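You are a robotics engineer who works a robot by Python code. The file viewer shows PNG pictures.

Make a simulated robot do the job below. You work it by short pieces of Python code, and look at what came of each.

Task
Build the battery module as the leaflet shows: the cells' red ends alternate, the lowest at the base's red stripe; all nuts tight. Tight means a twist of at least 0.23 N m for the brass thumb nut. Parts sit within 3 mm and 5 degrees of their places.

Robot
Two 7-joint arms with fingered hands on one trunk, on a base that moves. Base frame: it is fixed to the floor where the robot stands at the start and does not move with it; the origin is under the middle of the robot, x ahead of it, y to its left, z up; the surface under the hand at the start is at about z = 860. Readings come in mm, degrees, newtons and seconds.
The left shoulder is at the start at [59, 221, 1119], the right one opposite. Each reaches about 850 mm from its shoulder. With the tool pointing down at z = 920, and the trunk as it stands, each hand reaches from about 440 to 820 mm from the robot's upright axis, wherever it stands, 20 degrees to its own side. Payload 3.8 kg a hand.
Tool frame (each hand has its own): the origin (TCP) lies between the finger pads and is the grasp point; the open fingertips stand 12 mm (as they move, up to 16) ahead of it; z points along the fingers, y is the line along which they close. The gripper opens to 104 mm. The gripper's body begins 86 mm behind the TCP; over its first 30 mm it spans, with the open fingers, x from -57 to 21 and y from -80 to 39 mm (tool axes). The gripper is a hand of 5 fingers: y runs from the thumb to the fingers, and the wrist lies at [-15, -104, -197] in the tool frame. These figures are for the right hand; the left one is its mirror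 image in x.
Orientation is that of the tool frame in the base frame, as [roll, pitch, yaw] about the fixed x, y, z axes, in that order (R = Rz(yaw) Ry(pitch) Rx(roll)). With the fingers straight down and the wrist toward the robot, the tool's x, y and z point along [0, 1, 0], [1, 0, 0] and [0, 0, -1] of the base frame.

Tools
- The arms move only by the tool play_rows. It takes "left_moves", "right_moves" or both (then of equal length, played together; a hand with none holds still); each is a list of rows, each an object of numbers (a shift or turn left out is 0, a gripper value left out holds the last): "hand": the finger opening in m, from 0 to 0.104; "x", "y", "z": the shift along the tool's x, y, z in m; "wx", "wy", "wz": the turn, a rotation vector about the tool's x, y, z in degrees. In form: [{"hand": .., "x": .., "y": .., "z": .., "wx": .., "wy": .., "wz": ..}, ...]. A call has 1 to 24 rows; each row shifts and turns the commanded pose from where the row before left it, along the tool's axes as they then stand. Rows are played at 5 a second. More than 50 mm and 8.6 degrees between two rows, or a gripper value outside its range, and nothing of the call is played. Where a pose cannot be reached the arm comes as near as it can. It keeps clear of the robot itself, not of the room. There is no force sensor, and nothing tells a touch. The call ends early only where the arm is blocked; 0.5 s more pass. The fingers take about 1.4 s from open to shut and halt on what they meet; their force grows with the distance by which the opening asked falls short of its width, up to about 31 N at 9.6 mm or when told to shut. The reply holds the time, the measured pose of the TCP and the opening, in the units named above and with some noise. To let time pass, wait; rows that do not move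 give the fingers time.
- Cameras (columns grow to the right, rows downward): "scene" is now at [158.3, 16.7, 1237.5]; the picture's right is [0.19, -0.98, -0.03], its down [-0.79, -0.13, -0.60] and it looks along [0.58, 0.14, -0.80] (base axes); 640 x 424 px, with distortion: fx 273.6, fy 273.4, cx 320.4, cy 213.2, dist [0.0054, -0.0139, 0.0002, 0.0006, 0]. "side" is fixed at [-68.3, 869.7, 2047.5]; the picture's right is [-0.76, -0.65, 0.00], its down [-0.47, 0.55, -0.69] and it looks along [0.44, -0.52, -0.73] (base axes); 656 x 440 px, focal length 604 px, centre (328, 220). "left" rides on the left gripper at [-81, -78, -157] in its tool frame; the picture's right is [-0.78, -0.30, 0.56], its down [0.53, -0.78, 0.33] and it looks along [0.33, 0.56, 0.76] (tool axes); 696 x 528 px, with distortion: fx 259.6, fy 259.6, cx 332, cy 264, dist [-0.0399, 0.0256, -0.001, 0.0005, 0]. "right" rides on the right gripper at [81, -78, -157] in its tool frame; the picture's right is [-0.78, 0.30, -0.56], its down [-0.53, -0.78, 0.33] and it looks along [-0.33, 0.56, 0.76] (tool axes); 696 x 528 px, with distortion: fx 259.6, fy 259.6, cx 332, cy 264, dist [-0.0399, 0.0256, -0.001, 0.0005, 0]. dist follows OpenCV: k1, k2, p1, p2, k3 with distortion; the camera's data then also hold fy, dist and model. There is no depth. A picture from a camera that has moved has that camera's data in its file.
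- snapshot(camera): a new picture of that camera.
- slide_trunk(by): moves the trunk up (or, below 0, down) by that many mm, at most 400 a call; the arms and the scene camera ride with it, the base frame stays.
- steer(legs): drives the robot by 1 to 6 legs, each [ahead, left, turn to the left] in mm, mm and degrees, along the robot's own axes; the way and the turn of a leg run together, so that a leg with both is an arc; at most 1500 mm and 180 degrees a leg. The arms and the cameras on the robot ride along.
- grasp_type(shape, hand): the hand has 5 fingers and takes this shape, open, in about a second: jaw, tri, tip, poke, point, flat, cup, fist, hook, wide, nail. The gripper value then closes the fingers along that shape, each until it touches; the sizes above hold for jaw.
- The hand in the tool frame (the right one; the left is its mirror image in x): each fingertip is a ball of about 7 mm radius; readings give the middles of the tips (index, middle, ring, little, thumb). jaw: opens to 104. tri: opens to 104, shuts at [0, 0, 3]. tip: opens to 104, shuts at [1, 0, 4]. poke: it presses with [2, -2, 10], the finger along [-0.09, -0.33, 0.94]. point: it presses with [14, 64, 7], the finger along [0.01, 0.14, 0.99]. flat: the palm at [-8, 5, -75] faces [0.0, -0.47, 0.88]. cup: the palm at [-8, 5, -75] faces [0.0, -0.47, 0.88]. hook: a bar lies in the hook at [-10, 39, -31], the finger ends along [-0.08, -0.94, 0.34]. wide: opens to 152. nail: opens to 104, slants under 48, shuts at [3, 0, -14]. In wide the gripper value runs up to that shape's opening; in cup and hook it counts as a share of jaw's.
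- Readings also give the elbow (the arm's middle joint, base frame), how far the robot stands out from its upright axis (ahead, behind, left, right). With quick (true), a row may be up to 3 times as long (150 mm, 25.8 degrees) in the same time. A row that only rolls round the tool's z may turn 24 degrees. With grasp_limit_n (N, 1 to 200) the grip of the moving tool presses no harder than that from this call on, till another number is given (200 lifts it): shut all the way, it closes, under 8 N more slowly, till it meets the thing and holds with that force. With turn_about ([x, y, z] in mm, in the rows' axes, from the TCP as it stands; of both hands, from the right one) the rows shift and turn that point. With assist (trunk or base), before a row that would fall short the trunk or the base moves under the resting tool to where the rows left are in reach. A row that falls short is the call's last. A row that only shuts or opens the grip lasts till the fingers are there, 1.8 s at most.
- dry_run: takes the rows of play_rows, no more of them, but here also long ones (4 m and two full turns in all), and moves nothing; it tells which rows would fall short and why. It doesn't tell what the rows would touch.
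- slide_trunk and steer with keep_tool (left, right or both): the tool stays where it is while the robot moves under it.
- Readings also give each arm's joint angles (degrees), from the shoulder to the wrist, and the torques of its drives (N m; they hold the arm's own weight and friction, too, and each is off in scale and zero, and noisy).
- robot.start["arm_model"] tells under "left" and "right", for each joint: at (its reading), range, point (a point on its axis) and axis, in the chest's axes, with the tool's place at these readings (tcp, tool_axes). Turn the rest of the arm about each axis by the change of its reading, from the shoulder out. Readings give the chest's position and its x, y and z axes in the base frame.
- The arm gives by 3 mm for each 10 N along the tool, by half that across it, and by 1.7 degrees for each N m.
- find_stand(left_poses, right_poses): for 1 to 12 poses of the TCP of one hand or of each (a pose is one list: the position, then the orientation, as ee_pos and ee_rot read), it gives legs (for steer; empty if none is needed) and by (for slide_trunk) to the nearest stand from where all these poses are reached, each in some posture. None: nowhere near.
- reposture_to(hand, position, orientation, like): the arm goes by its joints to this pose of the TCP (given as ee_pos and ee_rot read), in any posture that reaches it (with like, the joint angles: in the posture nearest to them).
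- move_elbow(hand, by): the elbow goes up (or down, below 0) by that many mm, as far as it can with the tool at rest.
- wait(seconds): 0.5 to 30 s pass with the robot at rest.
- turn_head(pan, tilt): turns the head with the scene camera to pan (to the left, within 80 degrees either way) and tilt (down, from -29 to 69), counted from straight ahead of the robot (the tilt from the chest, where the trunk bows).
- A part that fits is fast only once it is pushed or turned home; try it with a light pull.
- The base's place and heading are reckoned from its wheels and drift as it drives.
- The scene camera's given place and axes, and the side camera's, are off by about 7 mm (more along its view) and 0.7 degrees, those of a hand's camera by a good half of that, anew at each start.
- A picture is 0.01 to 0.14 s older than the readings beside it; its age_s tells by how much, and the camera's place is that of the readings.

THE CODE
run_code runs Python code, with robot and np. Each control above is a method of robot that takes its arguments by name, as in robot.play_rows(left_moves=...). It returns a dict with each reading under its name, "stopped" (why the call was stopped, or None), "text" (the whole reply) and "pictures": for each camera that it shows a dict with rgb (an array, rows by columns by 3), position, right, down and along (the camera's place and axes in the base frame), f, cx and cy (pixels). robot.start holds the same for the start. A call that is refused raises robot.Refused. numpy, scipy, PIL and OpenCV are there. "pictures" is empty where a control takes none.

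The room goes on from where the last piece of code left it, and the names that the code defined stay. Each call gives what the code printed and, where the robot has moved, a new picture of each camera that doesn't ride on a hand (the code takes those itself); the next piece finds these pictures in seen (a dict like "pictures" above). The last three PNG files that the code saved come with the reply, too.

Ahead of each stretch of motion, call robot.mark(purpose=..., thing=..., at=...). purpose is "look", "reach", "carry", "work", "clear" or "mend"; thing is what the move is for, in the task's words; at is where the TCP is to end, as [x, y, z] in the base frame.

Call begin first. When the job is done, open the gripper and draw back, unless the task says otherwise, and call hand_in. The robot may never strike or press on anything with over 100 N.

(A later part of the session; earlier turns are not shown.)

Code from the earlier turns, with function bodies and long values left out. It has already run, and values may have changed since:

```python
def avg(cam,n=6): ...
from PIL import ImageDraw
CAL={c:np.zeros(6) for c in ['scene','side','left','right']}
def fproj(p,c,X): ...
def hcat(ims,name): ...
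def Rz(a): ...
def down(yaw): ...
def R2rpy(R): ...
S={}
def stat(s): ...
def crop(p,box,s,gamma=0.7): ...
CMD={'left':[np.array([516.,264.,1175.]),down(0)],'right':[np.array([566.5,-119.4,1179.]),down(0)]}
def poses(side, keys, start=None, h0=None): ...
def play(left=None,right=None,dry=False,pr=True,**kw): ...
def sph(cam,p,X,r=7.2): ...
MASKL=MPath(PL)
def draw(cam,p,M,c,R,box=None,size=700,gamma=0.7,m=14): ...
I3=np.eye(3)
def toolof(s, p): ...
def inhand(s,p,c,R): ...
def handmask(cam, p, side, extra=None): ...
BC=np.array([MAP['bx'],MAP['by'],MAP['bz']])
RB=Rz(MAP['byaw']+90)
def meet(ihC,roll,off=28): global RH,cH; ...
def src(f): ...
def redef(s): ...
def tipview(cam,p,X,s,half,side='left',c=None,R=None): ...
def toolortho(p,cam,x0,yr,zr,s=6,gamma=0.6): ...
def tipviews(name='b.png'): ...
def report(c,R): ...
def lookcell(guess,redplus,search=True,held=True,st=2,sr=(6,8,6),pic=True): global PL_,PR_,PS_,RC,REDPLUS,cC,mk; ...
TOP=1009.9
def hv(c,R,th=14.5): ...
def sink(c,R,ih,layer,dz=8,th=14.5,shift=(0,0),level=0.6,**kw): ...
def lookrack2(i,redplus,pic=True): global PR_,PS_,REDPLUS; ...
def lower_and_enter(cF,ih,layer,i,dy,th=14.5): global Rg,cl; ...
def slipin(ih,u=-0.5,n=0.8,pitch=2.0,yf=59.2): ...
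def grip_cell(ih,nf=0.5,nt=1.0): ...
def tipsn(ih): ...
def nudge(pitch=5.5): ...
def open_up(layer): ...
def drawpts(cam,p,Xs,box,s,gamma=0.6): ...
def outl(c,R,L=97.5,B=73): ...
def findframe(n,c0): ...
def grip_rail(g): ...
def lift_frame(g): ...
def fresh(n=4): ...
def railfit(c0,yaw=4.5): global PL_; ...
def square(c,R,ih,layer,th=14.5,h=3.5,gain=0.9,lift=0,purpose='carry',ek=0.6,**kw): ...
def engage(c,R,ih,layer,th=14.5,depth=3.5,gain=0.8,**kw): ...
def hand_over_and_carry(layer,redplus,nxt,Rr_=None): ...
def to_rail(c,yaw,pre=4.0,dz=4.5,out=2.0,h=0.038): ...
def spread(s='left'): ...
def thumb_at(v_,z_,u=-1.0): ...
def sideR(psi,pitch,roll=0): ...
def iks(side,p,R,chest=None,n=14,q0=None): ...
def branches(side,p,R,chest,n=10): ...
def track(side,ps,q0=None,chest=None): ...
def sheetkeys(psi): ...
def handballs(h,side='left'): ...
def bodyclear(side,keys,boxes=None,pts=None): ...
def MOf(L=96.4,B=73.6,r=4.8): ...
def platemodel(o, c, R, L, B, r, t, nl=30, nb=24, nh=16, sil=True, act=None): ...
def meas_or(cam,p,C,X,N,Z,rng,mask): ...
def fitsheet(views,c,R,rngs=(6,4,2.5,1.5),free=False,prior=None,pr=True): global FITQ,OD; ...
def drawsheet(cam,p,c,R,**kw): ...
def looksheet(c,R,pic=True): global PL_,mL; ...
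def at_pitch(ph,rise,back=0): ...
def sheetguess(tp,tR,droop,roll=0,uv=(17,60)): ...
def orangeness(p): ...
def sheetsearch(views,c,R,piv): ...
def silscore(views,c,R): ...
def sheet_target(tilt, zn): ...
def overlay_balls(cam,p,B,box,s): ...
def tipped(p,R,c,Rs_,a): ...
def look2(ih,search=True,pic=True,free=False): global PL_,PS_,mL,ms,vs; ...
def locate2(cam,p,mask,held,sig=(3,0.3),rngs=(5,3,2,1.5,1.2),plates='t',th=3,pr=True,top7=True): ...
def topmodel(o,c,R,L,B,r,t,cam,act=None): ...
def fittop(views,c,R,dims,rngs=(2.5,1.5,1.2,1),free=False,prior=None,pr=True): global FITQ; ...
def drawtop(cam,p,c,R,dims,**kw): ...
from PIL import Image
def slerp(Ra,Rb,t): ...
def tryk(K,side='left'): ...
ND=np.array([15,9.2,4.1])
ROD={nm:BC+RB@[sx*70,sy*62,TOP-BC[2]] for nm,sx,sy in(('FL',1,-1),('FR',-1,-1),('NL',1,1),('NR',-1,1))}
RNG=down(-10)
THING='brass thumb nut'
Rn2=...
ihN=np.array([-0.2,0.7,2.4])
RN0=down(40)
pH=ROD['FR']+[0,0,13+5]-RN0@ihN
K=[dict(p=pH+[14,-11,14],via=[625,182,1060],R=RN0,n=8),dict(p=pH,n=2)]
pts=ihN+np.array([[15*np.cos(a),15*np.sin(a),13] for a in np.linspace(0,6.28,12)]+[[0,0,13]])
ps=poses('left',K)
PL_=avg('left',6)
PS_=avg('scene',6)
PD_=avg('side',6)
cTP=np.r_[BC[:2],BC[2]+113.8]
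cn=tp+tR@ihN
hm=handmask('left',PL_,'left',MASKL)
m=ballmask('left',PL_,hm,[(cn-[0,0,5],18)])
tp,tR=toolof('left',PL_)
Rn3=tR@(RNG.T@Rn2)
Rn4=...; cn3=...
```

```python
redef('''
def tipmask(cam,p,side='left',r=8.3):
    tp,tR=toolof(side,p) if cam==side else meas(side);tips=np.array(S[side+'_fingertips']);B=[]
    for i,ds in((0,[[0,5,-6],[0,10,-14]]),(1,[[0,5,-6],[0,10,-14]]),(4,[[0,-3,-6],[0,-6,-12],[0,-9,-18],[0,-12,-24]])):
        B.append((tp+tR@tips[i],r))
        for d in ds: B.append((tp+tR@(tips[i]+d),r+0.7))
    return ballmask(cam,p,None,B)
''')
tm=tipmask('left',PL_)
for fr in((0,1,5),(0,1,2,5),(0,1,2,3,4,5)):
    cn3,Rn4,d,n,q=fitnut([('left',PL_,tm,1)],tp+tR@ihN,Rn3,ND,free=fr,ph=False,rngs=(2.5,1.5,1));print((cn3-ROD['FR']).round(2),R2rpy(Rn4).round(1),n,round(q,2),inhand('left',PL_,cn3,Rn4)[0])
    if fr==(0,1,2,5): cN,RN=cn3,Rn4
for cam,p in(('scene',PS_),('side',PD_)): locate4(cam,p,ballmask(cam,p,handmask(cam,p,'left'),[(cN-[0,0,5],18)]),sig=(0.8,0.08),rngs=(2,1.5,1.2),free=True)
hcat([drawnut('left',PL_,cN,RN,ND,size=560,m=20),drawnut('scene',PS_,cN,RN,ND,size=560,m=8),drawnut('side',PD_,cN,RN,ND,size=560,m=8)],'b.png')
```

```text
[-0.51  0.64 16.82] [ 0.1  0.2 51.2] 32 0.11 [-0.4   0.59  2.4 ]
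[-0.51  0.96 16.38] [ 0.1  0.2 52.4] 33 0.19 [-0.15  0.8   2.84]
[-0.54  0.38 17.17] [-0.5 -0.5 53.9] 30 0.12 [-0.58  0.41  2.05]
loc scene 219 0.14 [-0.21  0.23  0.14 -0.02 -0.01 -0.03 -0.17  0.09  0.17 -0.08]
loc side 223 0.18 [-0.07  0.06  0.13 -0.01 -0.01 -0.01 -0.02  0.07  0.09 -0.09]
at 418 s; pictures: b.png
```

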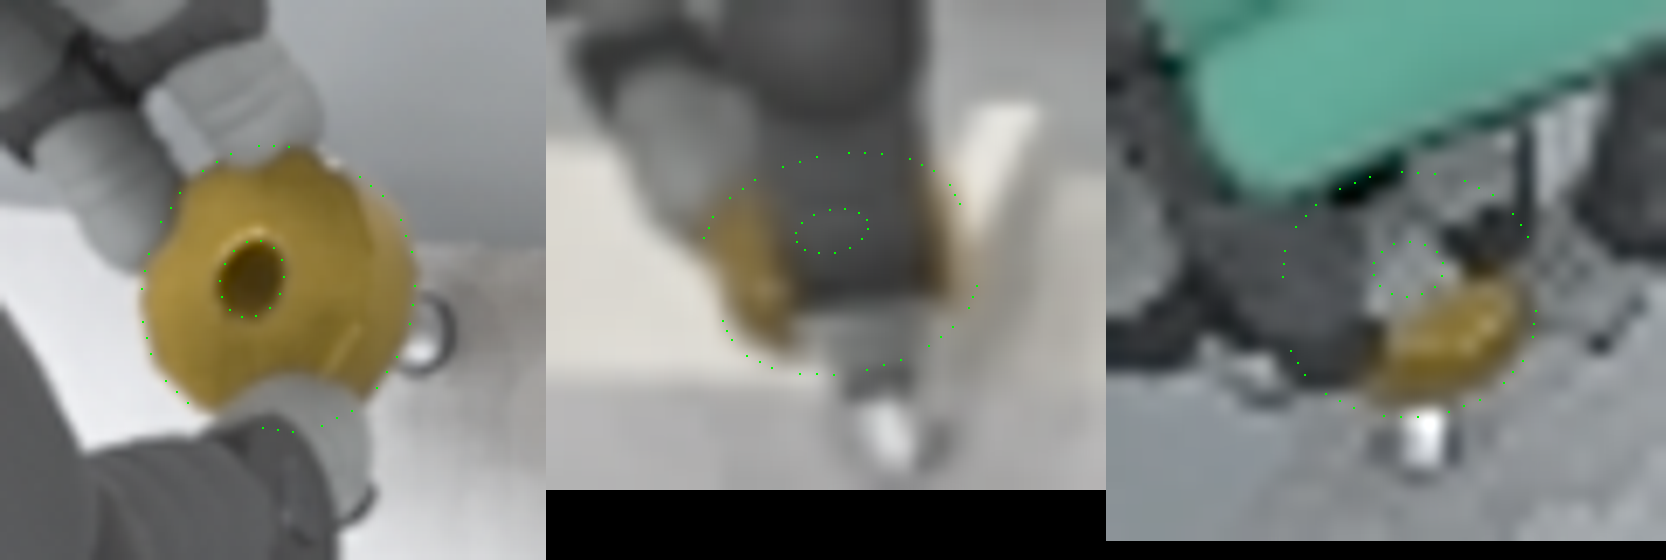

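```python
redef('''
def checkn(rod,ih=None,Rn=None,free=(0,1,2,5),n=4,pic=True,ph=False,others=(),nms=('FL','FR','NL','NR')):
    global PL_
    PL_=avg('left',n);tp,tR=toolof('left',PL_);cn=tp+tR@(ihN if ih is None else ih)
    m=ballmask('left',PL_,handmask('left',PL_,'left',MASKL),[(cn-[0,0,5],18)]+[(ROD[o]-[0,0,8],19) for o in others]);locate4('left',PL_,m,nms=nms)
    tp,tR=toolof('left',PL_);cn=tp+tR@(ihN if ih is None else ih);Rn=tR@RNh if Rn is None else Rn
    c1,R1,d,k,q=fitnut([('left',PL_,tipmask('left',PL_),1)],cn,Rn,ND,free=free,ph=ph,rngs=(3,2,1.5,1))
    o=PL_['position'];ray=(c1-o)/(c1-o)[2]
    print('nut-rod',(c1-ROD[rod]).round(2),'ray',ray[:2].round(2),'rpy',R2rpy(R1).round(1),k,round(q,2),'in hand',inhand('left',PL_,c1,R1)[0].round(2),'tcp-rod',(tp-ROD[rod]).round(2))
    if pic: drawnut('left',PL_,c1,R1,ND,size=520,m=22).save('a.png')
    return c1,R1
''')
cTP=cTP+[-0.05,-0.15,0.2];RTP=Rz(-0.07)@RB
RNh=tR.T@Rz(53)
p0,Ra=CMD['left'];p=p0+[0.4,-0.3,0]
robot.mark(purpose='carry',thing=THING,at=(p-[0,0,6]).round().tolist())
play([dict(p=p-[0,0,2],n=1),dict(p=p-[0,0,5.5],n=2)]);stat('left')
cN,RN=checkn('FR',free=(0,1,5));cN,RN=checkn('FR')
```

```text
left t 418.3 n 3 at [506.7, 271.2, 1024.6] err [ 1.   -0.21 -0.2 ] [-0.04, 0.36, -0.1] w 24.6 q [62.4, 56.0, -58.9, 112.9, 39.2, -99.4, 84.0]
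left [506.7, 271.2, 1024.6] [-179.7, -0.2, 129.9] w 24.6 q [62.4, 56.0, -58.9, 112.9, 39.2, -99.4, 84.0] tq [12.52, 4.15, 6.41, 3.67, -1.04, 0.16, -0.02] tips [[-8.7, 19.9, 4.4], [9.7, 17.3, 3.2], [24.9, -4.4, -66.7], [36.4, -5.9, -71.6], [0.3, -16.7, 2.8]]
loc left 124 0.11 [-1.47  0.16  2.6   0.04  0.1   0.04]
nut-rod [ 1.    0.41 12.  ] ray [-0.05 -0.72] rpy [ 0.1  0.  56.5] 33 0.18 in hand [-0.27  0.68  2.4 ] tcp-rod [ 0.32  0.18 14.4 ]
loc left 123 0.15 [-1.5   0.47  2.53  0.1   0.11  0.04]
nut-rod [ 0.87  0.45 11.92] ray [-0.05 -0.72] rpy [ 0.1  0.  56.7] 30 0.2 in hand [-0.2   0.69  2.48] tcp-rod [ 0.22  0.16 14.41]
at 418 s; pictures: scene, side, a.png
```

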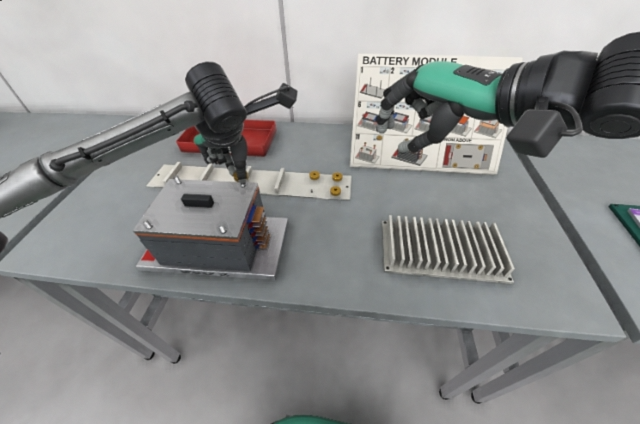

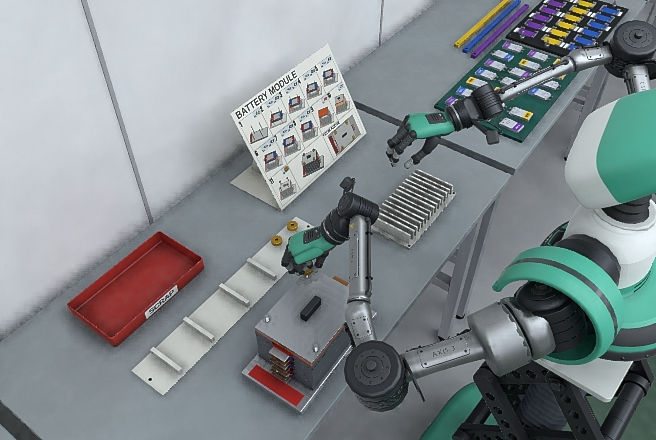

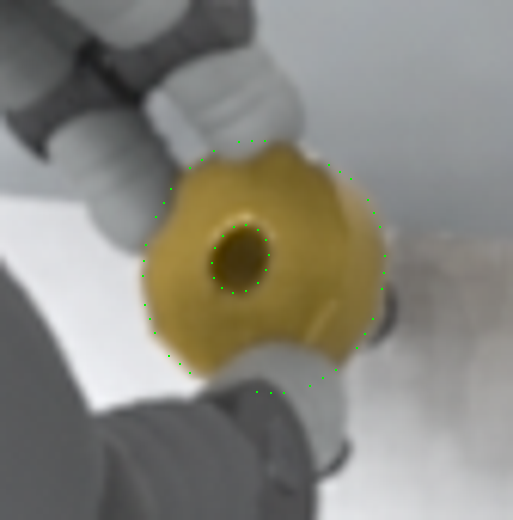

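```python
p0,Ra=CMD['left'];p=p0+[-0.55,-0.3,0]
robot.mark(purpose='carry',thing=THING,at=(p-[0,0,4]).round().tolist())
play([dict(p=p-[0,0,0.7],n=1),dict(p=p-[0,0,4],n=2)]);stat('left')
cN,RN=checkn('FR',free=(0,1,5));cN,RN=checkn('FR')
```

```text
left t 419.4 n 3 at [505.4, 272.2, 1020.5] err [ 0.25  1.09 -0.3 ] [-0.04, 0.36, -0.1] w 23.0 q [61.9, 56.1, -59.2, 112.9, 38.8, -98.9, 84.2]
left [505.4, 272.2, 1020.5] [-179.7, -0.2, 129.9] w 23.0 q [61.9, 56.1, -59.2, 112.9, 38.8, -98.9, 84.2] tq [13.08, 3.98, 6.67, 3.47, -1.05, 0.13, -0.04] tips [[-7.9, 19.1, 2.8], [9.1, 18.0, 2.8], [24.9, -4.4, -66.7], [36.4, -5.9, -71.6], [0.2, -17.3, 2.1]]
loc left 118 0.16 [-1.57  0.89  0.56  0.09  0.17  0.09]
nut-rod [0.24 0.11 6.99] ray [-0.04 -0.71] rpy [ 0.1 -0.  49.3] 31 0.19 in hand [-0.29 -0.24  2.4 ] tcp-rod [0.25 0.49 9.39]
loc left 118 0.15 [-1.57  0.92  0.55  0.1   0.17  0.09]
nut-rod [0.25 1.08 5.79] ray [-0.04 -0.71] rpy [ 0.1 -0.  50.2] 32 0.17 in hand [0.44 0.4  3.61] tcp-rod [0.24 0.49 9.4 ]
at 419 s; pictures: scene, side, a.png
```

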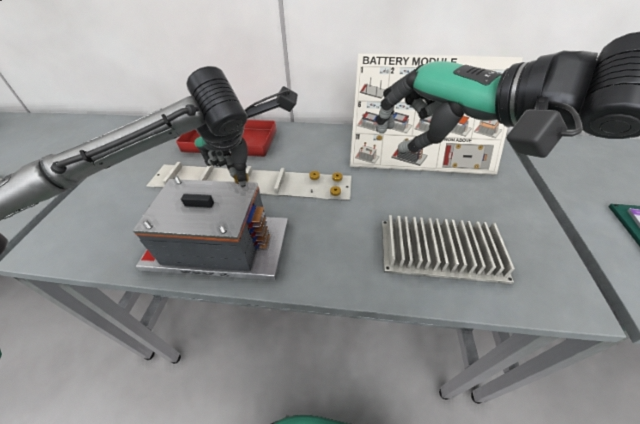

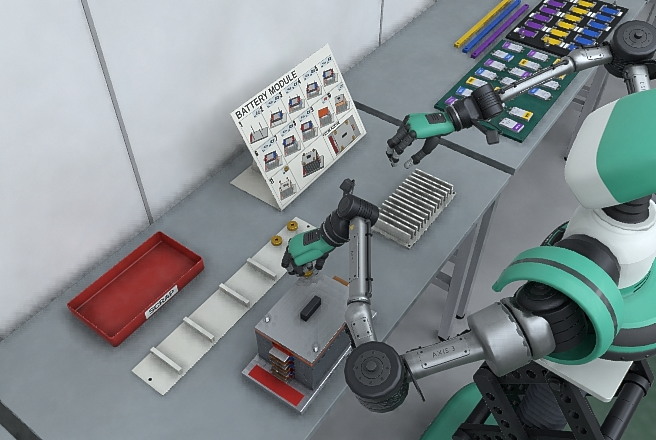

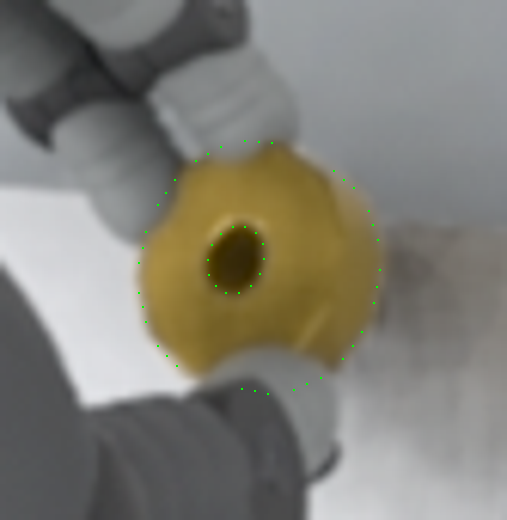

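```python
p0,Ra=CMD['left'];pN=p0+[-0.1,0,0]
K=[dict(p=pN-[0,0,1.5],R=down(32),n=1)]+[dict(p=pN-[0,0,1.5+0.1*i],R=down(32-19*i),n=1) for i in range(1,9)]
robot.mark(purpose='work',thing=THING,at=K[-1]['p'].round().tolist())
try:
    play(K);stat('left')
    cN,RN=checkn('FR',free=(0,1,5),ph=True);cN,RN=checkn('FR',ph=True)
    Image.fromarray(PL_['rgb']).resize((1044,792),Image.BICUBIC).save('b.png')
except robot.Refused as e: print(e)
```

```text
left t 421.7 n 9 at [506.8, 271.0, 1019.2] err [ 1.75 -0.11  0.7 ] [-0.68, -0.18, 0.3] w 22.3 q [72.3, 43.1, -58.0, 61.7, 105.9, -106.1, -99.0]
left [506.8, 271.0, 1019.2] [179.5, -0.5, -29.7] w 22.3 q [72.3, 43.1, -58.0, 61.7, 105.9, -106.1, -99.0] tq [16.35, 1.84, 4.82, 4.88, 1.17, -1.18, 0.13] tips [[-8.1, 18.0, 4.6], [8.9, 16.3, 2.6], [24.9, -4.4, -66.7], [36.4, -5.9, -71.6], [-0.7, -18.4, 1.7]]
loc left 98 0.21 [-0.21 -1.34  1.01  0.17  0.44  0.09]
nut-rod [-0.23 -0.34  6.24] ray [-0.19  0.68] rpy [  -0.1   -0.7 -108.9] 32 0.28 in hand [-0.52 -2.44  2.38] tcp-rod [-1.   -2.69  8.63]
loc left 97 0.22 [-0.44 -1.32  0.77  0.16  0.47  0.11]
nut-rod [-0.29  1.12  8.23] ray [-0.2   0.68] rpy [  -0.2   -0.6 -104.3] 30 0.29 in hand [-1.36 -3.52  0.64] tcp-rod [-0.88 -2.61  8.9 ]
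at 422 s; pictures: scene, side, a.png, b.png
```

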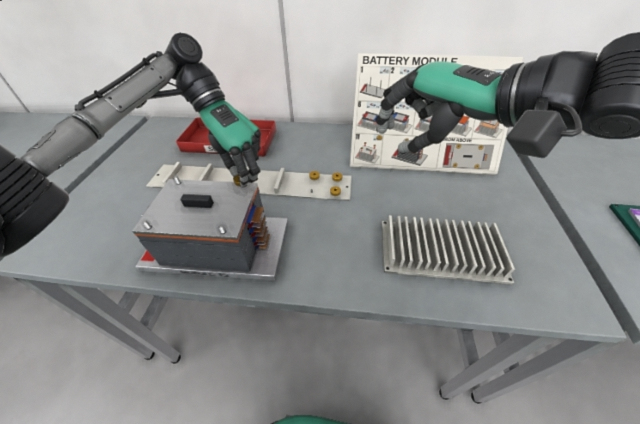

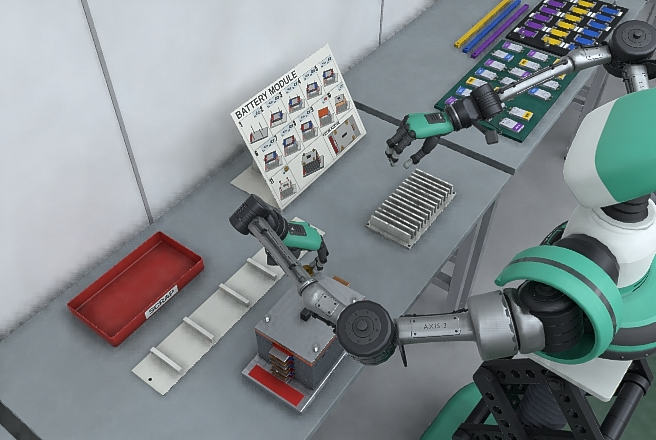

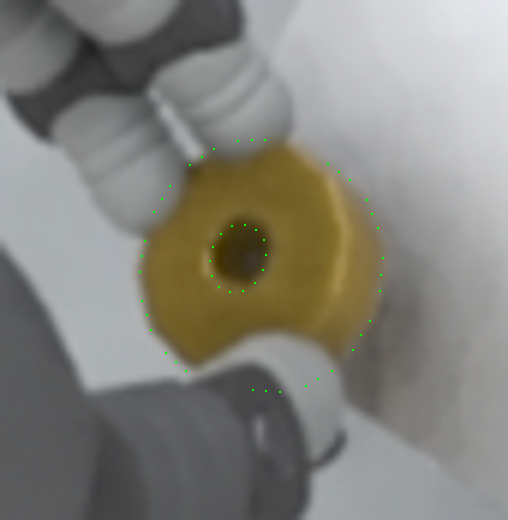

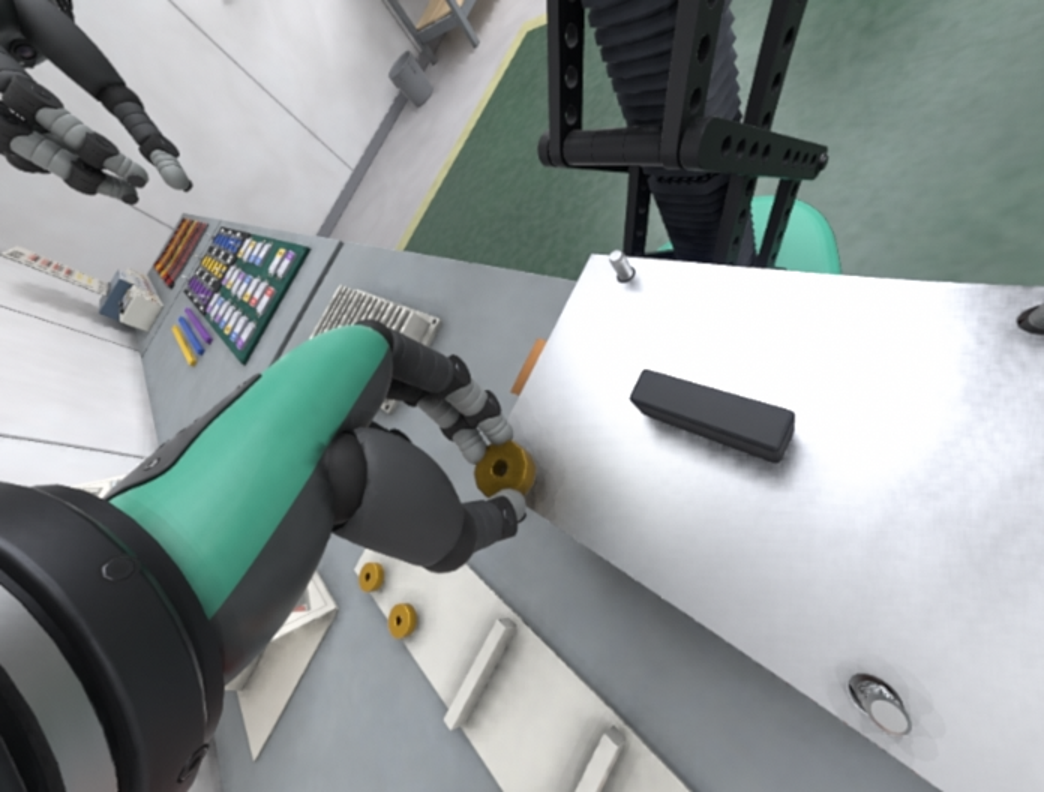

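```python
OFFN=np.array([0.4,2.0,0])
redef('''
def npose(rod,yaw,z,**k):
    R=down(yaw);return dict(p=np.r_[(ROD[rod]-R@OFFN)[:2],z],R=R,n=1,**k)
def backk(rod,y0,y1,z0,z1,h=0.042):
    n=int(np.ceil(abs(y1-y0)/23.5));return [npose(rod,y0+0.5,z0,h=h)]+[npose(rod,y0+(y1-y0)*i/n,z0+(z1-z0)*i/n,h=h) for i in range(1,n+1)]
def closek(rod,y,z): return [npose(rod,y,z+0.1,h=0.0),npose(rod,y,z,h=0.0)]
def turnk(rod,y0,y1,z0,z1,step=23.5):
    n=int(np.ceil(abs(y1-y0)/step));return [npose(rod,y0+(y1-y0)*i/n,z0+(z1-z0)*i/n) for i in range(1,n+1)]
def nuth(rod,zg,n=5,others=(),pic=True,nms=('FL','FR','NL','NR'),rngs=(4,2.5,1.5,1)):
    # height of the nut's top over the rod's tip, the nut taken to be on the rod's axis
    global PL_
    PL_=avg('left',n);cn=ROD[rod]+[0,0,zg]
    m=ballmask('left',PL_,handmask('left',PL_,'left',MASKL),[(cn-[0,0,5],18)]+[(ROD[o]-[0,0,8],19) for o in others]);locate4('left',PL_,m,nms=nms)
    c1,R1,d,k,q=fitnut([('left',PL_,tipmask('left',PL_),1)],cn,I3,ND,free=(0,1,5),ph=True,rngs=rngs,hole=zg>1)
    o=PL_['position'];ray=(c1-o)/(c1-o)[2];dz=-((c1-cn)[:2]@ray[:2])/(ray[:2]@ray[:2]);c2=c1+ray*dz;tp,tR=toolof('left',PL_)
    print('nut top',(c2-ROD[rod]).round(2),'phase',round(R2rpy(R1)[2]%30,1),k,round(q,2),'in hand',inhand('left',PL_,c2,R1)[0].round(2),'tcp-rod',(tp-ROD[rod]).round(2),'cmd-rod',(CMD['left'][0]-ROD[rod]).round(2))
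    if pic: drawnut('left',PL_,c1,R1,ND,size=520,m=22).save('a.png')
    return c2[2]-TOP,R2rpy(R1)[2]%30
''')
z=CMD['left'][0][2]
robot.mark(purpose='work',thing=THING,at=(ROD['FR']+[0,0,7]).round().tolist())
play(backk('FR',-120,40,z,TOP+6.8));stat('left')
zt,ph=nuth('FR',6.7)
```

```text
left t 424.1 n 8 at [503.2, 271.2, 1017.5] err [-1.49  0.79  0.8 ] [0.08, 0.06, 0.2] w 42.3 q [62.7, 56.5, -61.3, 113.1, 38.9, -98.1, 85.8]
left [503.2, 271.2, 1017.5] [180.0, -0.1, 130.2] w 42.3 q [62.7, 56.5, -61.3, 113.1, 38.9, -98.1, 85.8] tq [13.38, 3.17, 6.56, 3.25, -0.98, -0.08, -0.1] tips [[-9.0, 27.2, 3.9], [8.5, 28.3, 3.9], [23.9, -6.7, -56.5], [37.4, -8.5, -62.2], [-0.6, -28.7, 3.2]]
loc left 115 0.15 [-0.96  0.43  1.78  0.11  0.19  0.12]
nut top [-0.22  0.02  1.26] phase 1.0 49 0.27 in hand [-0.44  1.45  4.92] tcp-rod [-1.6  -0.56  6.19] cmd-rod [-1.27 -1.59  6.8 ]
at 424 s; pictures: scene, side, a.png
```

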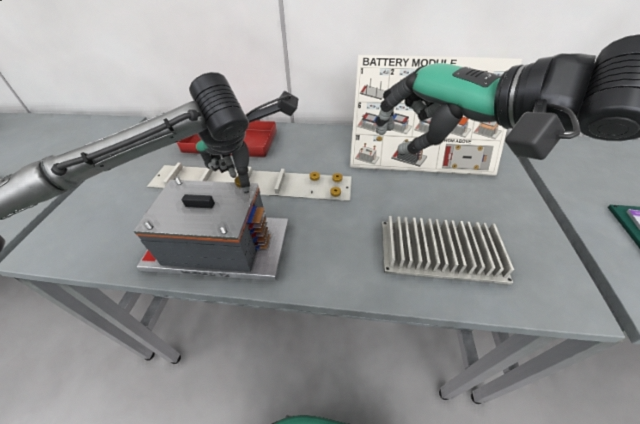

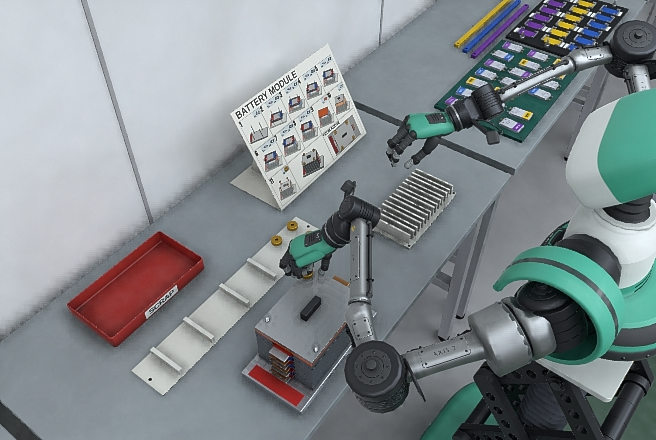

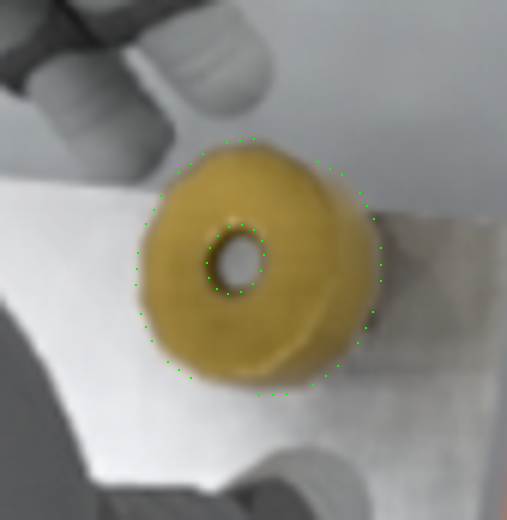

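```python
zt,ph=nuth('FR',1.3,n=8)
cn=ROD['FR']+[0,0,zt];PS_=avg('scene',8);PD_=avg('side',8)
for cam,p in(('scene',PS_),('side',PD_)): locate4(cam,p,ballmask(cam,p,handmask(cam,p,'left'),[(cn-[0,0,5],18)]),sig=(0.8,0.08),rngs=(2,1.5,1.2))
PR_=avg('right',6)
hcat([drawnut('scene',PS_,cn,Rz(ph),ND,size=500,m=8),drawnut('side',PD_,cn,Rz(ph),ND,size=500,m=8)],'b.png')
Image.fromarray(PR_['rgb']).resize((1044,792),Image.BICUBIC).save('c.png');print(PR_['position'],fproj(PR_,CAL['right'],cn))
```

```text
loc left 115 0.16 [-0.89  0.47  1.85  0.11  0.17  0.12]
nut top [-0.23  0.02  1.64] phase 2.6 49 0.2 in hand [-0.46  1.43  4.48] tcp-rod [-1.62 -0.54  6.12] cmd-rod [-1.27 -1.59  6.8 ]
loc scene 209 0.2 [-0.07  0.24  0.01 -0.03 -0.01 -0.01]
loc side 221 0.19 [-0.09  0.02  0.14 -0.01 -0.02 -0.03]
[ 319.5  -81.5 1257.2] [[202.48 223.23]]
at 424 s; pictures: a.png, b.png, c.png
```

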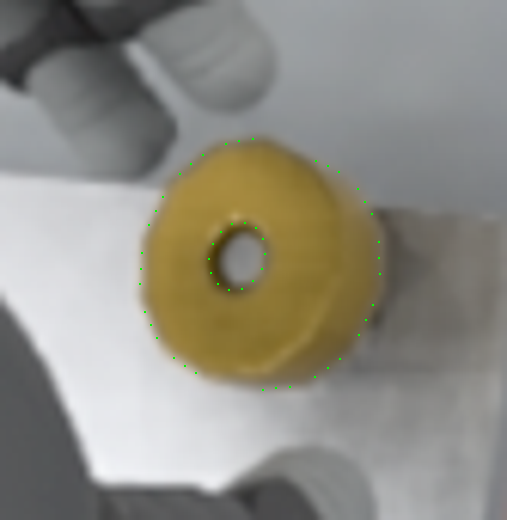

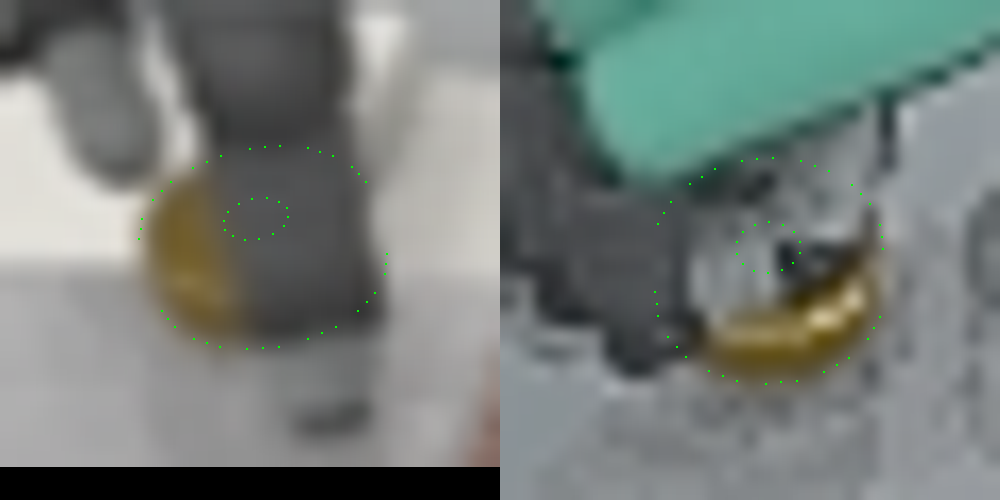

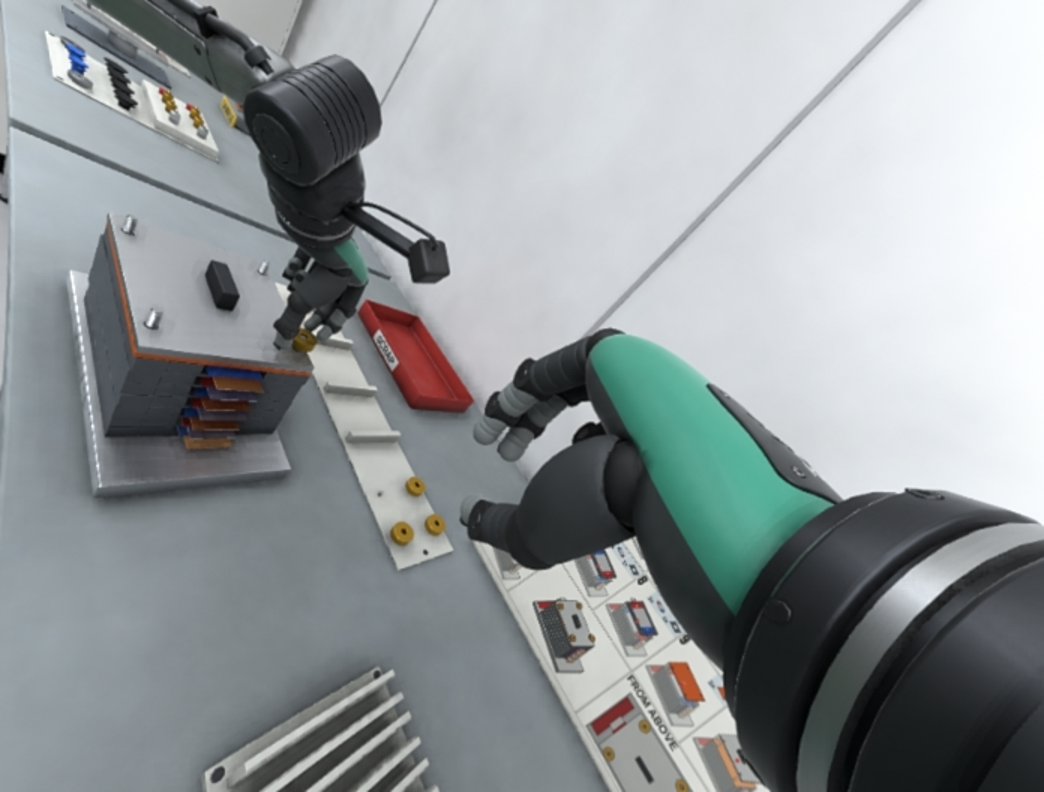

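```python
PR_=avg('right',12)
m=ballmask('right',PR_,handmask('right',PR_,'left'),[(cn-[0,0,5],18)])
xR=locate4('right',PR_,m,sig=(2,0.3),rngs=(4,3,2,1.5,1.2))
c1,R1,d,k,q=fitnut([('right',PR_,tipmask('right',PR_),1)],cn,I3,ND,free=(2,),ph=False,rngs=(2,1.5,1),hole=False);print(c1-ROD['FR'],k,q)
hcat([draw('right',PR_,PR_['vis'],np.zeros(3),I3,size=700),drawnut('right',PR_,c1,R1,ND,size=700,m=12)],'a.png')
P1=robot.snapshot(camera='left')['pictures']['left'];around('left',P1,cn-[0,0,4],32,700).save('b.png')
```

```text
loc right 164 0.18 [-0.06 -0.23 -0.53  0.12  0.04 -0.  ]
[0.   0.   1.41] 20 0.3902611408483482
at 424 s; pictures: a.png, b.png
```

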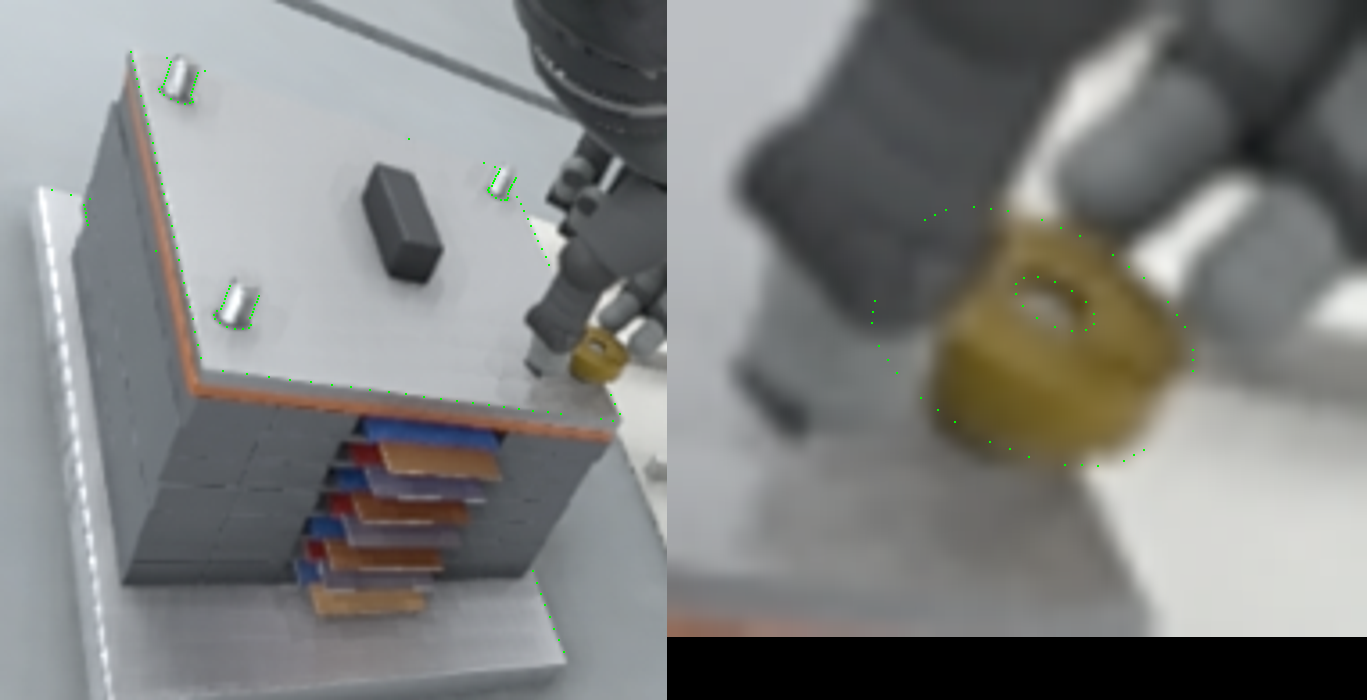

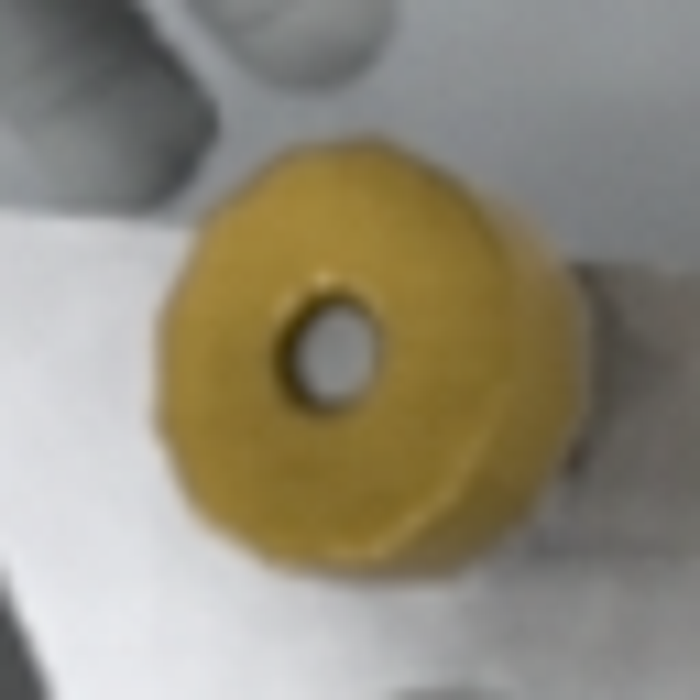

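```python
z=TOP+1.6
K=[npose('FR',40,z+1.5,h=0.036),npose('FR',40,z+0.2,h=0.026)]+closek('FR',40,z)+turnk('FR',40,-120,z-0.8,z-1.8)
robot.mark(purpose='work',thing=THING,at=(ROD['FR']).round().tolist())
play(K);stat('left')
PLe=avg('left',3)
play(backk('FR',-120,40,z-1.8,z-1));stat('left')
zt,ph=nuth('FR',1.0,n=6)
around('left',PLe,ROD['FR']-[0,0,4],40,500).save('b.png')
```

```text
left t 427.5 n 11 at [506.9, 271.0, 1011.1] err [ 0.28 -2.94  1.4 ] [-0.37, -0.25, -0.1] w 20.8 q [73.1, 43.4, -60.7, 61.1, 106.9, -104.8, -100.3]
left [506.9, 271.0, 1011.1] [179.8, -0.4, -30.1] w 20.8 q [73.1, 43.4, -60.7, 61.1, 106.9, -104.8, -100.3] tq [14.65, 4.28, 3.59, 3.02, -0.17, -1.32, 0.05] tips [[-9.2, 17.4, 4.2], [8.9, 16.7, 3.0], [24.6, -4.6, -65.8], [36.6, -5.2, -70.5], [-0.1, -18.4, 1.7]]
left t 429.7 n 8 at [503.6, 270.7, 1011.8] err [-1.09  0.29  1.3 ] [-0.0, 0.0, 0.1] w 43.2 q [61.8, 56.5, -60.7, 113.1, 38.5, -97.7, 85.7]
left [503.6, 270.7, 1011.8] [-180.0, 0.0, 130.1] w 43.2 q [61.8, 56.5, -60.7, 113.1, 38.5, -97.7, 85.7] tq [13.34, 3.52, 6.4, 3.33, -0.89, -0.05, -0.11] tips [[-8.8, 27.8, 4.4], [9.6, 28.1, 4.1], [24.8, -6.5, -56.0], [35.3, -7.4, -61.7], [0.1, -28.9, 3.0]]
loc left 112 0.18 [-1.7   0.92  1.22  0.09  0.21  0.16]
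nut top [-0.11  0.01  0.69] phase 23.9 34 0.15 in hand [ 0.7   0.54 -0.65] tcp-rod [-0.07 -0.88  0.04] cmd-rod [-1.27 -1.59  0.6 ]
at 430 s; pictures: scene, side, a.png, b.png
```

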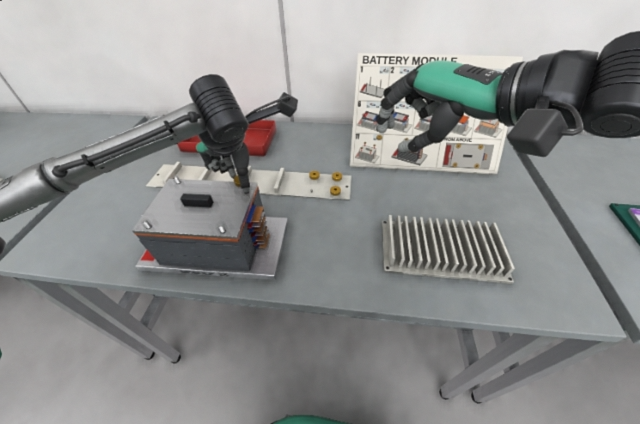

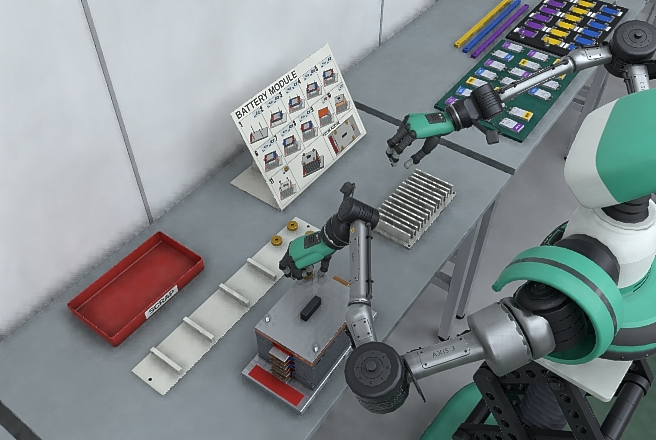

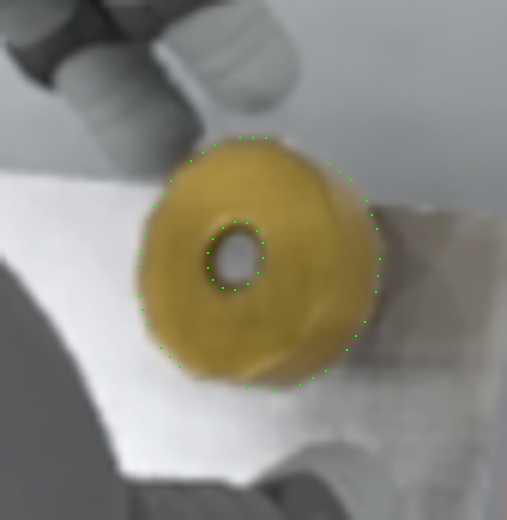

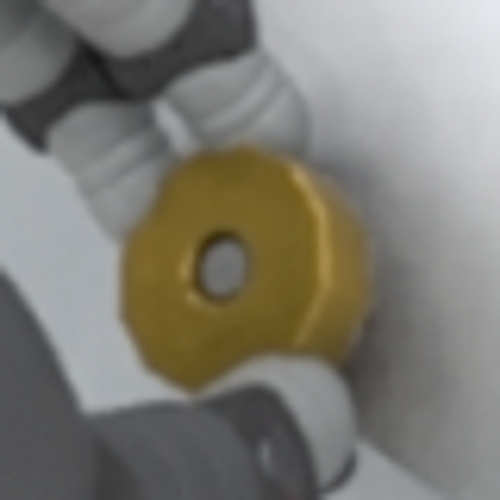

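```python
PR_=avg('right',10);PS_=avg('scene',10);PD_=avg('side',10);cn=ROD['FR']+[0,0,zt]
for cam,p,sg in(('right',PR_,(2,0.3)),('scene',PS_,(0.8,0.08)),('side',PD_,(0.8,0.08))): locate4(cam,p,ballmask(cam,p,handmask(cam,p,'left'),[(cn-[0,0,5],18)]),sig=sg,rngs=(3,2,1.5,1.2))
tp,tR=toolof('left',PL_);tips=np.array(S['left_fingertips']);ims=[]
for cam,p,half in(('left',PL_,36),('right',PR_,18),('scene',PS_,18),('side',PD_,16)):
    X=tp+tR@[0,-28.8,3.1];u,v=np.round(fproj(p,p['C'],X)[0]).astype(int);box=(u-half,v-half,u+half,v+half);s=460/(2*half);im=crop(p,box,s,0.6);d=ImageDraw.Draw(im)
    for t in([0,-28.8,3.1],[-8.9,27.6,4],[9,28.2,4]):
        P=(sph(cam,p,tp+tR@t,7)-box[:2]+.5)*s;d.line([tuple(a) for a in np.r_[P,P[:1]]],fill=(0,255,0))
    for ax,col in zip(np.eye(3),((255,0,0),(0,255,255),(255,255,0))):
        P=(fproj(p,p['C'],np.array([X,X+tR@ax*10]))-box[:2]+.5)*s;d.line([tuple(a) for a in P],fill=col)
    ims.append(im)
hcat(ims,'a.png');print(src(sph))
```

```text
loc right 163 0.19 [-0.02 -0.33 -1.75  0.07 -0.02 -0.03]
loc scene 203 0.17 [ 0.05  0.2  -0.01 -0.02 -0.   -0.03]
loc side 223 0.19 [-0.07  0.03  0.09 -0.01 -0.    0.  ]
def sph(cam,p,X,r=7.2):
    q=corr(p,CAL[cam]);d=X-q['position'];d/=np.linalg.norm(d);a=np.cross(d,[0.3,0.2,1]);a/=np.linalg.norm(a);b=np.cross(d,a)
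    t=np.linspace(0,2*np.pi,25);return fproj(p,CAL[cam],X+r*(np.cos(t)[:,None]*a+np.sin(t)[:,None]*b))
at 430 s; pictures: a.png
```

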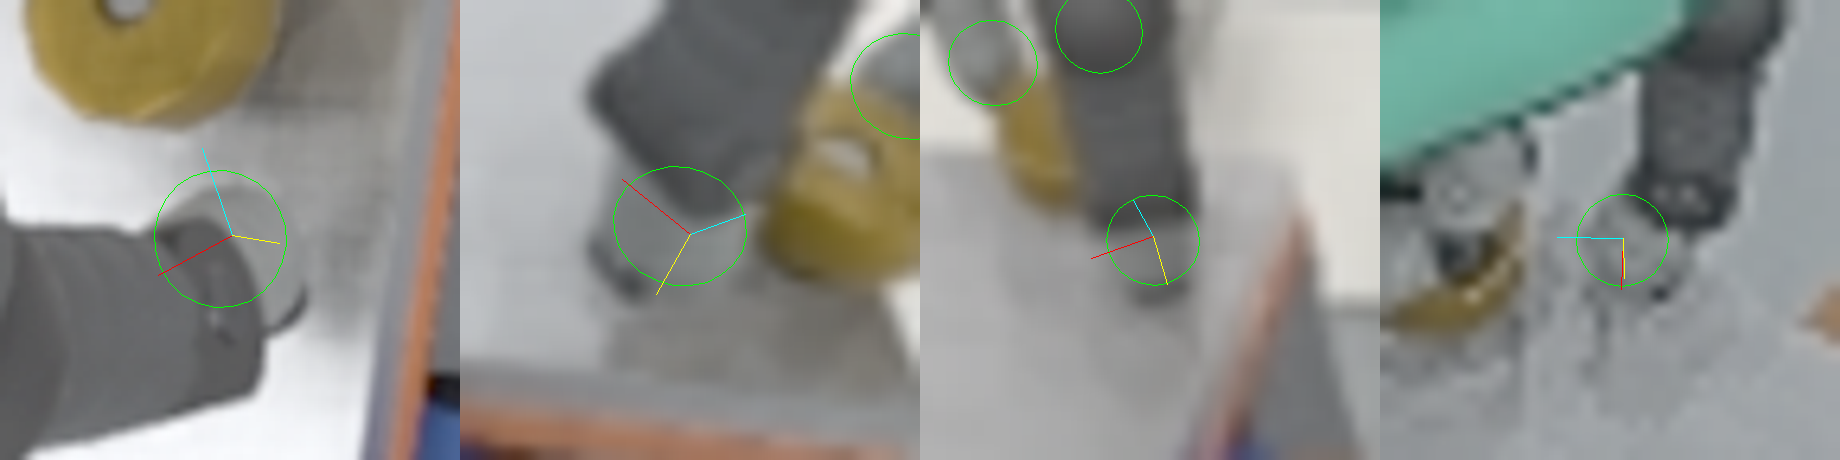

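```python
BIAS=np.array([0.6,1.0,0]);THC=np.array([0,-31.3,0])
redef('''
def orbp(rod,yaw,a,z,delta=0.3,extra=0,bias=None):
    # thumb centre at angle a (clockwise) from its rest side, on the nut's rim
    R=down(yaw);az_=np.radians(yaw+180-a);d=22.05-delta+1.2*max(0,-np.cos(np.radians(a)))+extra
    p=ROD[rod]+d*np.array([np.cos(az_),np.sin(az_),0])-R@THC-(BIAS if bias is None else bias);p[2]=z;return dict(p=p,R=R,n=1)
def orbit(rod,yaw,turns,z0,z1,delta=0.3,n=12,zmin=None,bias=None):
    N=int(round(turns*n));zmin=TOP-3.5 if zmin is None else zmin
    return [orbp(rod,yaw,360*i/n,max(zmin,z0+(z1-z0)*i/N),delta,bias=bias) for i in range(1,N+1)]
''')
z0=TOP+0.6
K=[orbp('FR',40,0,z0,extra=1.5)]+orbit('FR',40,1,z0,z0-2.2)+[orbp('FR',40,15,z0-2.2,extra=5)]
print(np.array([k['p']-ROD['FR'] for k in K]).round(1).tolist())
robot.mark(purpose='work',thing=THING,at=K[-1]['p'].round().tolist())
play(K);stat('left')
zt,ph=nuth('FR',-1.0,n=6)
```

```text
[[5.6, 4.2, 0.6], [2.0, 15.3, 0.4], [2.9, 26.6, 0.2], [9.4, 35.8, 0.1], [19.5, 41.1, -0.1], [31.2, 40.5, -0.3], [41.0, 33.9, -0.5], [45.8, 23.1, -0.7], [44.4, 11.5, -0.9], [37.4, 2.5, -1.1], [27.2, -2.3, -1.2], [15.9, -1.3, -1.4], [6.7, 5.1, -1.6], [-0.9, 7.8, -1.6]]
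left t 432.8 n 14 at [505.7, 280.5, 1007.4] err [ 0.6   0.68 -0.9 ] [0.01, 0.14, 0.0] w 43.3 q [61.1, 57.7, -60.3, 112.8, 38.4, -96.3, 84.8]
left [505.7, 280.5, 1007.4] [-179.9, -0.1, 130.0] w 43.3 q [61.1, 57.7, -60.3, 112.8, 38.4, -96.3, 84.8] tq [12.68, 4.03, 6.79, 3.58, -0.89, -0.02, -0.09] tips [[-8.8, 27.8, 4.4], [9.6, 28.1, 4.1], [24.8, -6.5, -56.0], [35.3, -7.4, -61.7], [0.1, -28.9, 3.0]]
loc left 99 0.16 [-0.7   1.41  1.76 -0.04  0.09  0.1 ]
nut top [-0.2   0.01  1.13] phase 16.1 34 0.15 in hand [-6.95 -6.42 -4.26] tcp-rod [ 0.28  9.45 -3.16] cmd-rod [-0.87  7.81 -1.6 ]
at 433 s; pictures: scene, side, a.png
```

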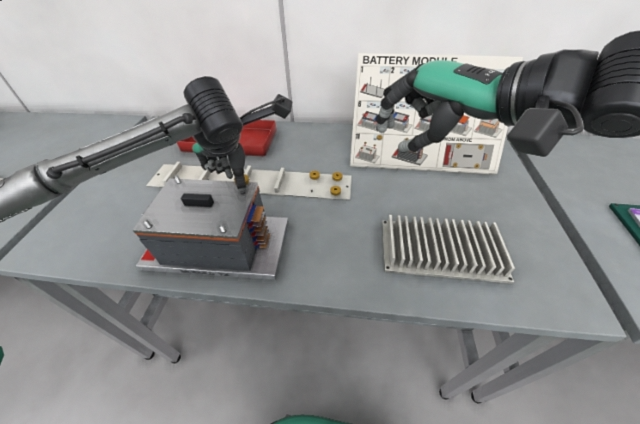

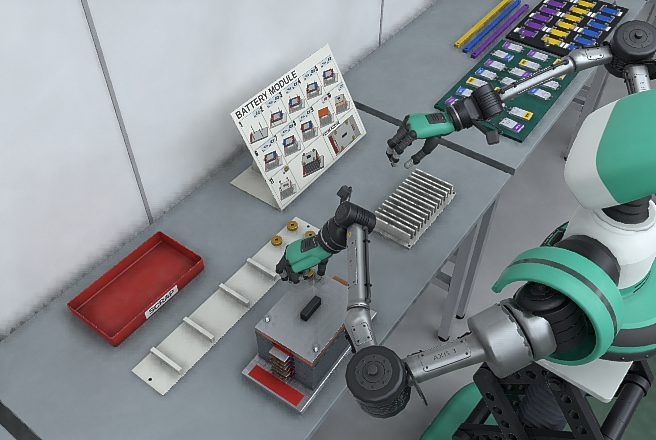

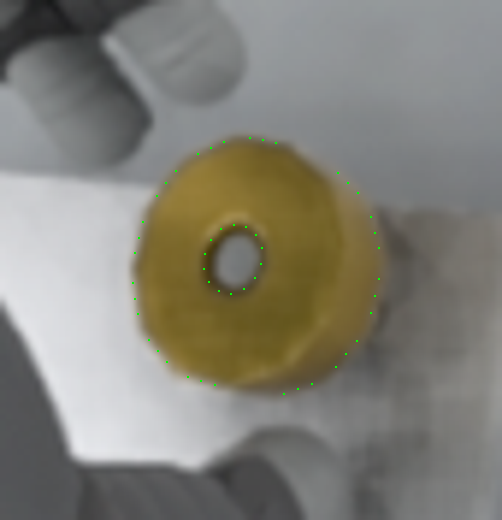

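```python
PLf=PL_
redef('''
def holeview(p,rod,zt,half=9,px=30):
    # orthographic view of the nut's top plane round the rod's axis
    g=(np.arange(2*half*px)+0.5)/px-half;X,Y=np.meshgrid(g,g);P=np.c_[-Y.ravel(),-X.ravel(),0*X.ravel()]+ROD[rod]+[0,0,zt]
    uv=fproj(p,p.get('C',CAL['left']),P).astype(np.float32);n=len(g)
    return cv2.remap(p['rgb'].astype(np.float32),uv[:,0].reshape(n,n),uv[:,1].reshape(n,n),cv2.INTER_CUBIC),g
def tipdepth(p,rod,zt):
    im,g=holeview(p,rod,zt,half=20,px=8);X,Y=np.meshgrid(g,g);gold=(im[...,0]-im[...,2])/(im[...,0]+im[...,2]+1)
    r=np.hypot(X,Y);blue=im[...,2];core=r<6.5
    w=np.clip((blue-np.percentile(blue[(r>6)&(r<9)],50))/(np.percentile(blue[r<4],90)-np.percentile(blue[(r>6)&(r<9)],50))-0.4,0,0.3)*core
    ct=np.array([(w*X).sum(),(w*Y).sum()])/w.sum()
    rb=im[...,0]-im[...,2];ref=np.median(rb[(r>6.5)&(r<9)]);w2=np.clip(0.8-rb/ref,0,0.25)*core;ch=np.array([(w2*X).sum(),(w2*Y).sum()])/w2.sum()
    d=ct-ch;dw=np.array([-d[1],-d[0]]);ray=(ROD[rod]-p['position']);ray=ray[:2]/ray[2]
    return round(float((dw@ray)/(ray@ray)),2),dw.round(2),ch.round(2),round(float(np.sqrt((w>0.15).sum()/64/np.pi)),2),round(float(np.sqrt((w2>0.12).sum()/64/np.pi)),2)
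''')
ims=[]
for p in(P1,PLe,PLf):
    print(tipdepth(p,'FR',1.0));ims.append(Image.fromarray(np.clip(holeview(p,'FR',1.0)[0]*1.3,0,255).astype(np.uint8)))
hcat(ims,'a.png')
```

```text
(1.13, array([ 0.27, -0.82]), array([0.61, 0.85]), 2.84, 4.51)
(0.36, array([0.15, 0.31]), array([-0.89, -2.37]), 2.92, 4.16)
(0.17, array([ 0.35, -0.14]), array([0.52, 0.73]), 2.81, 4.29)
at 433 s; pictures: a.png
```

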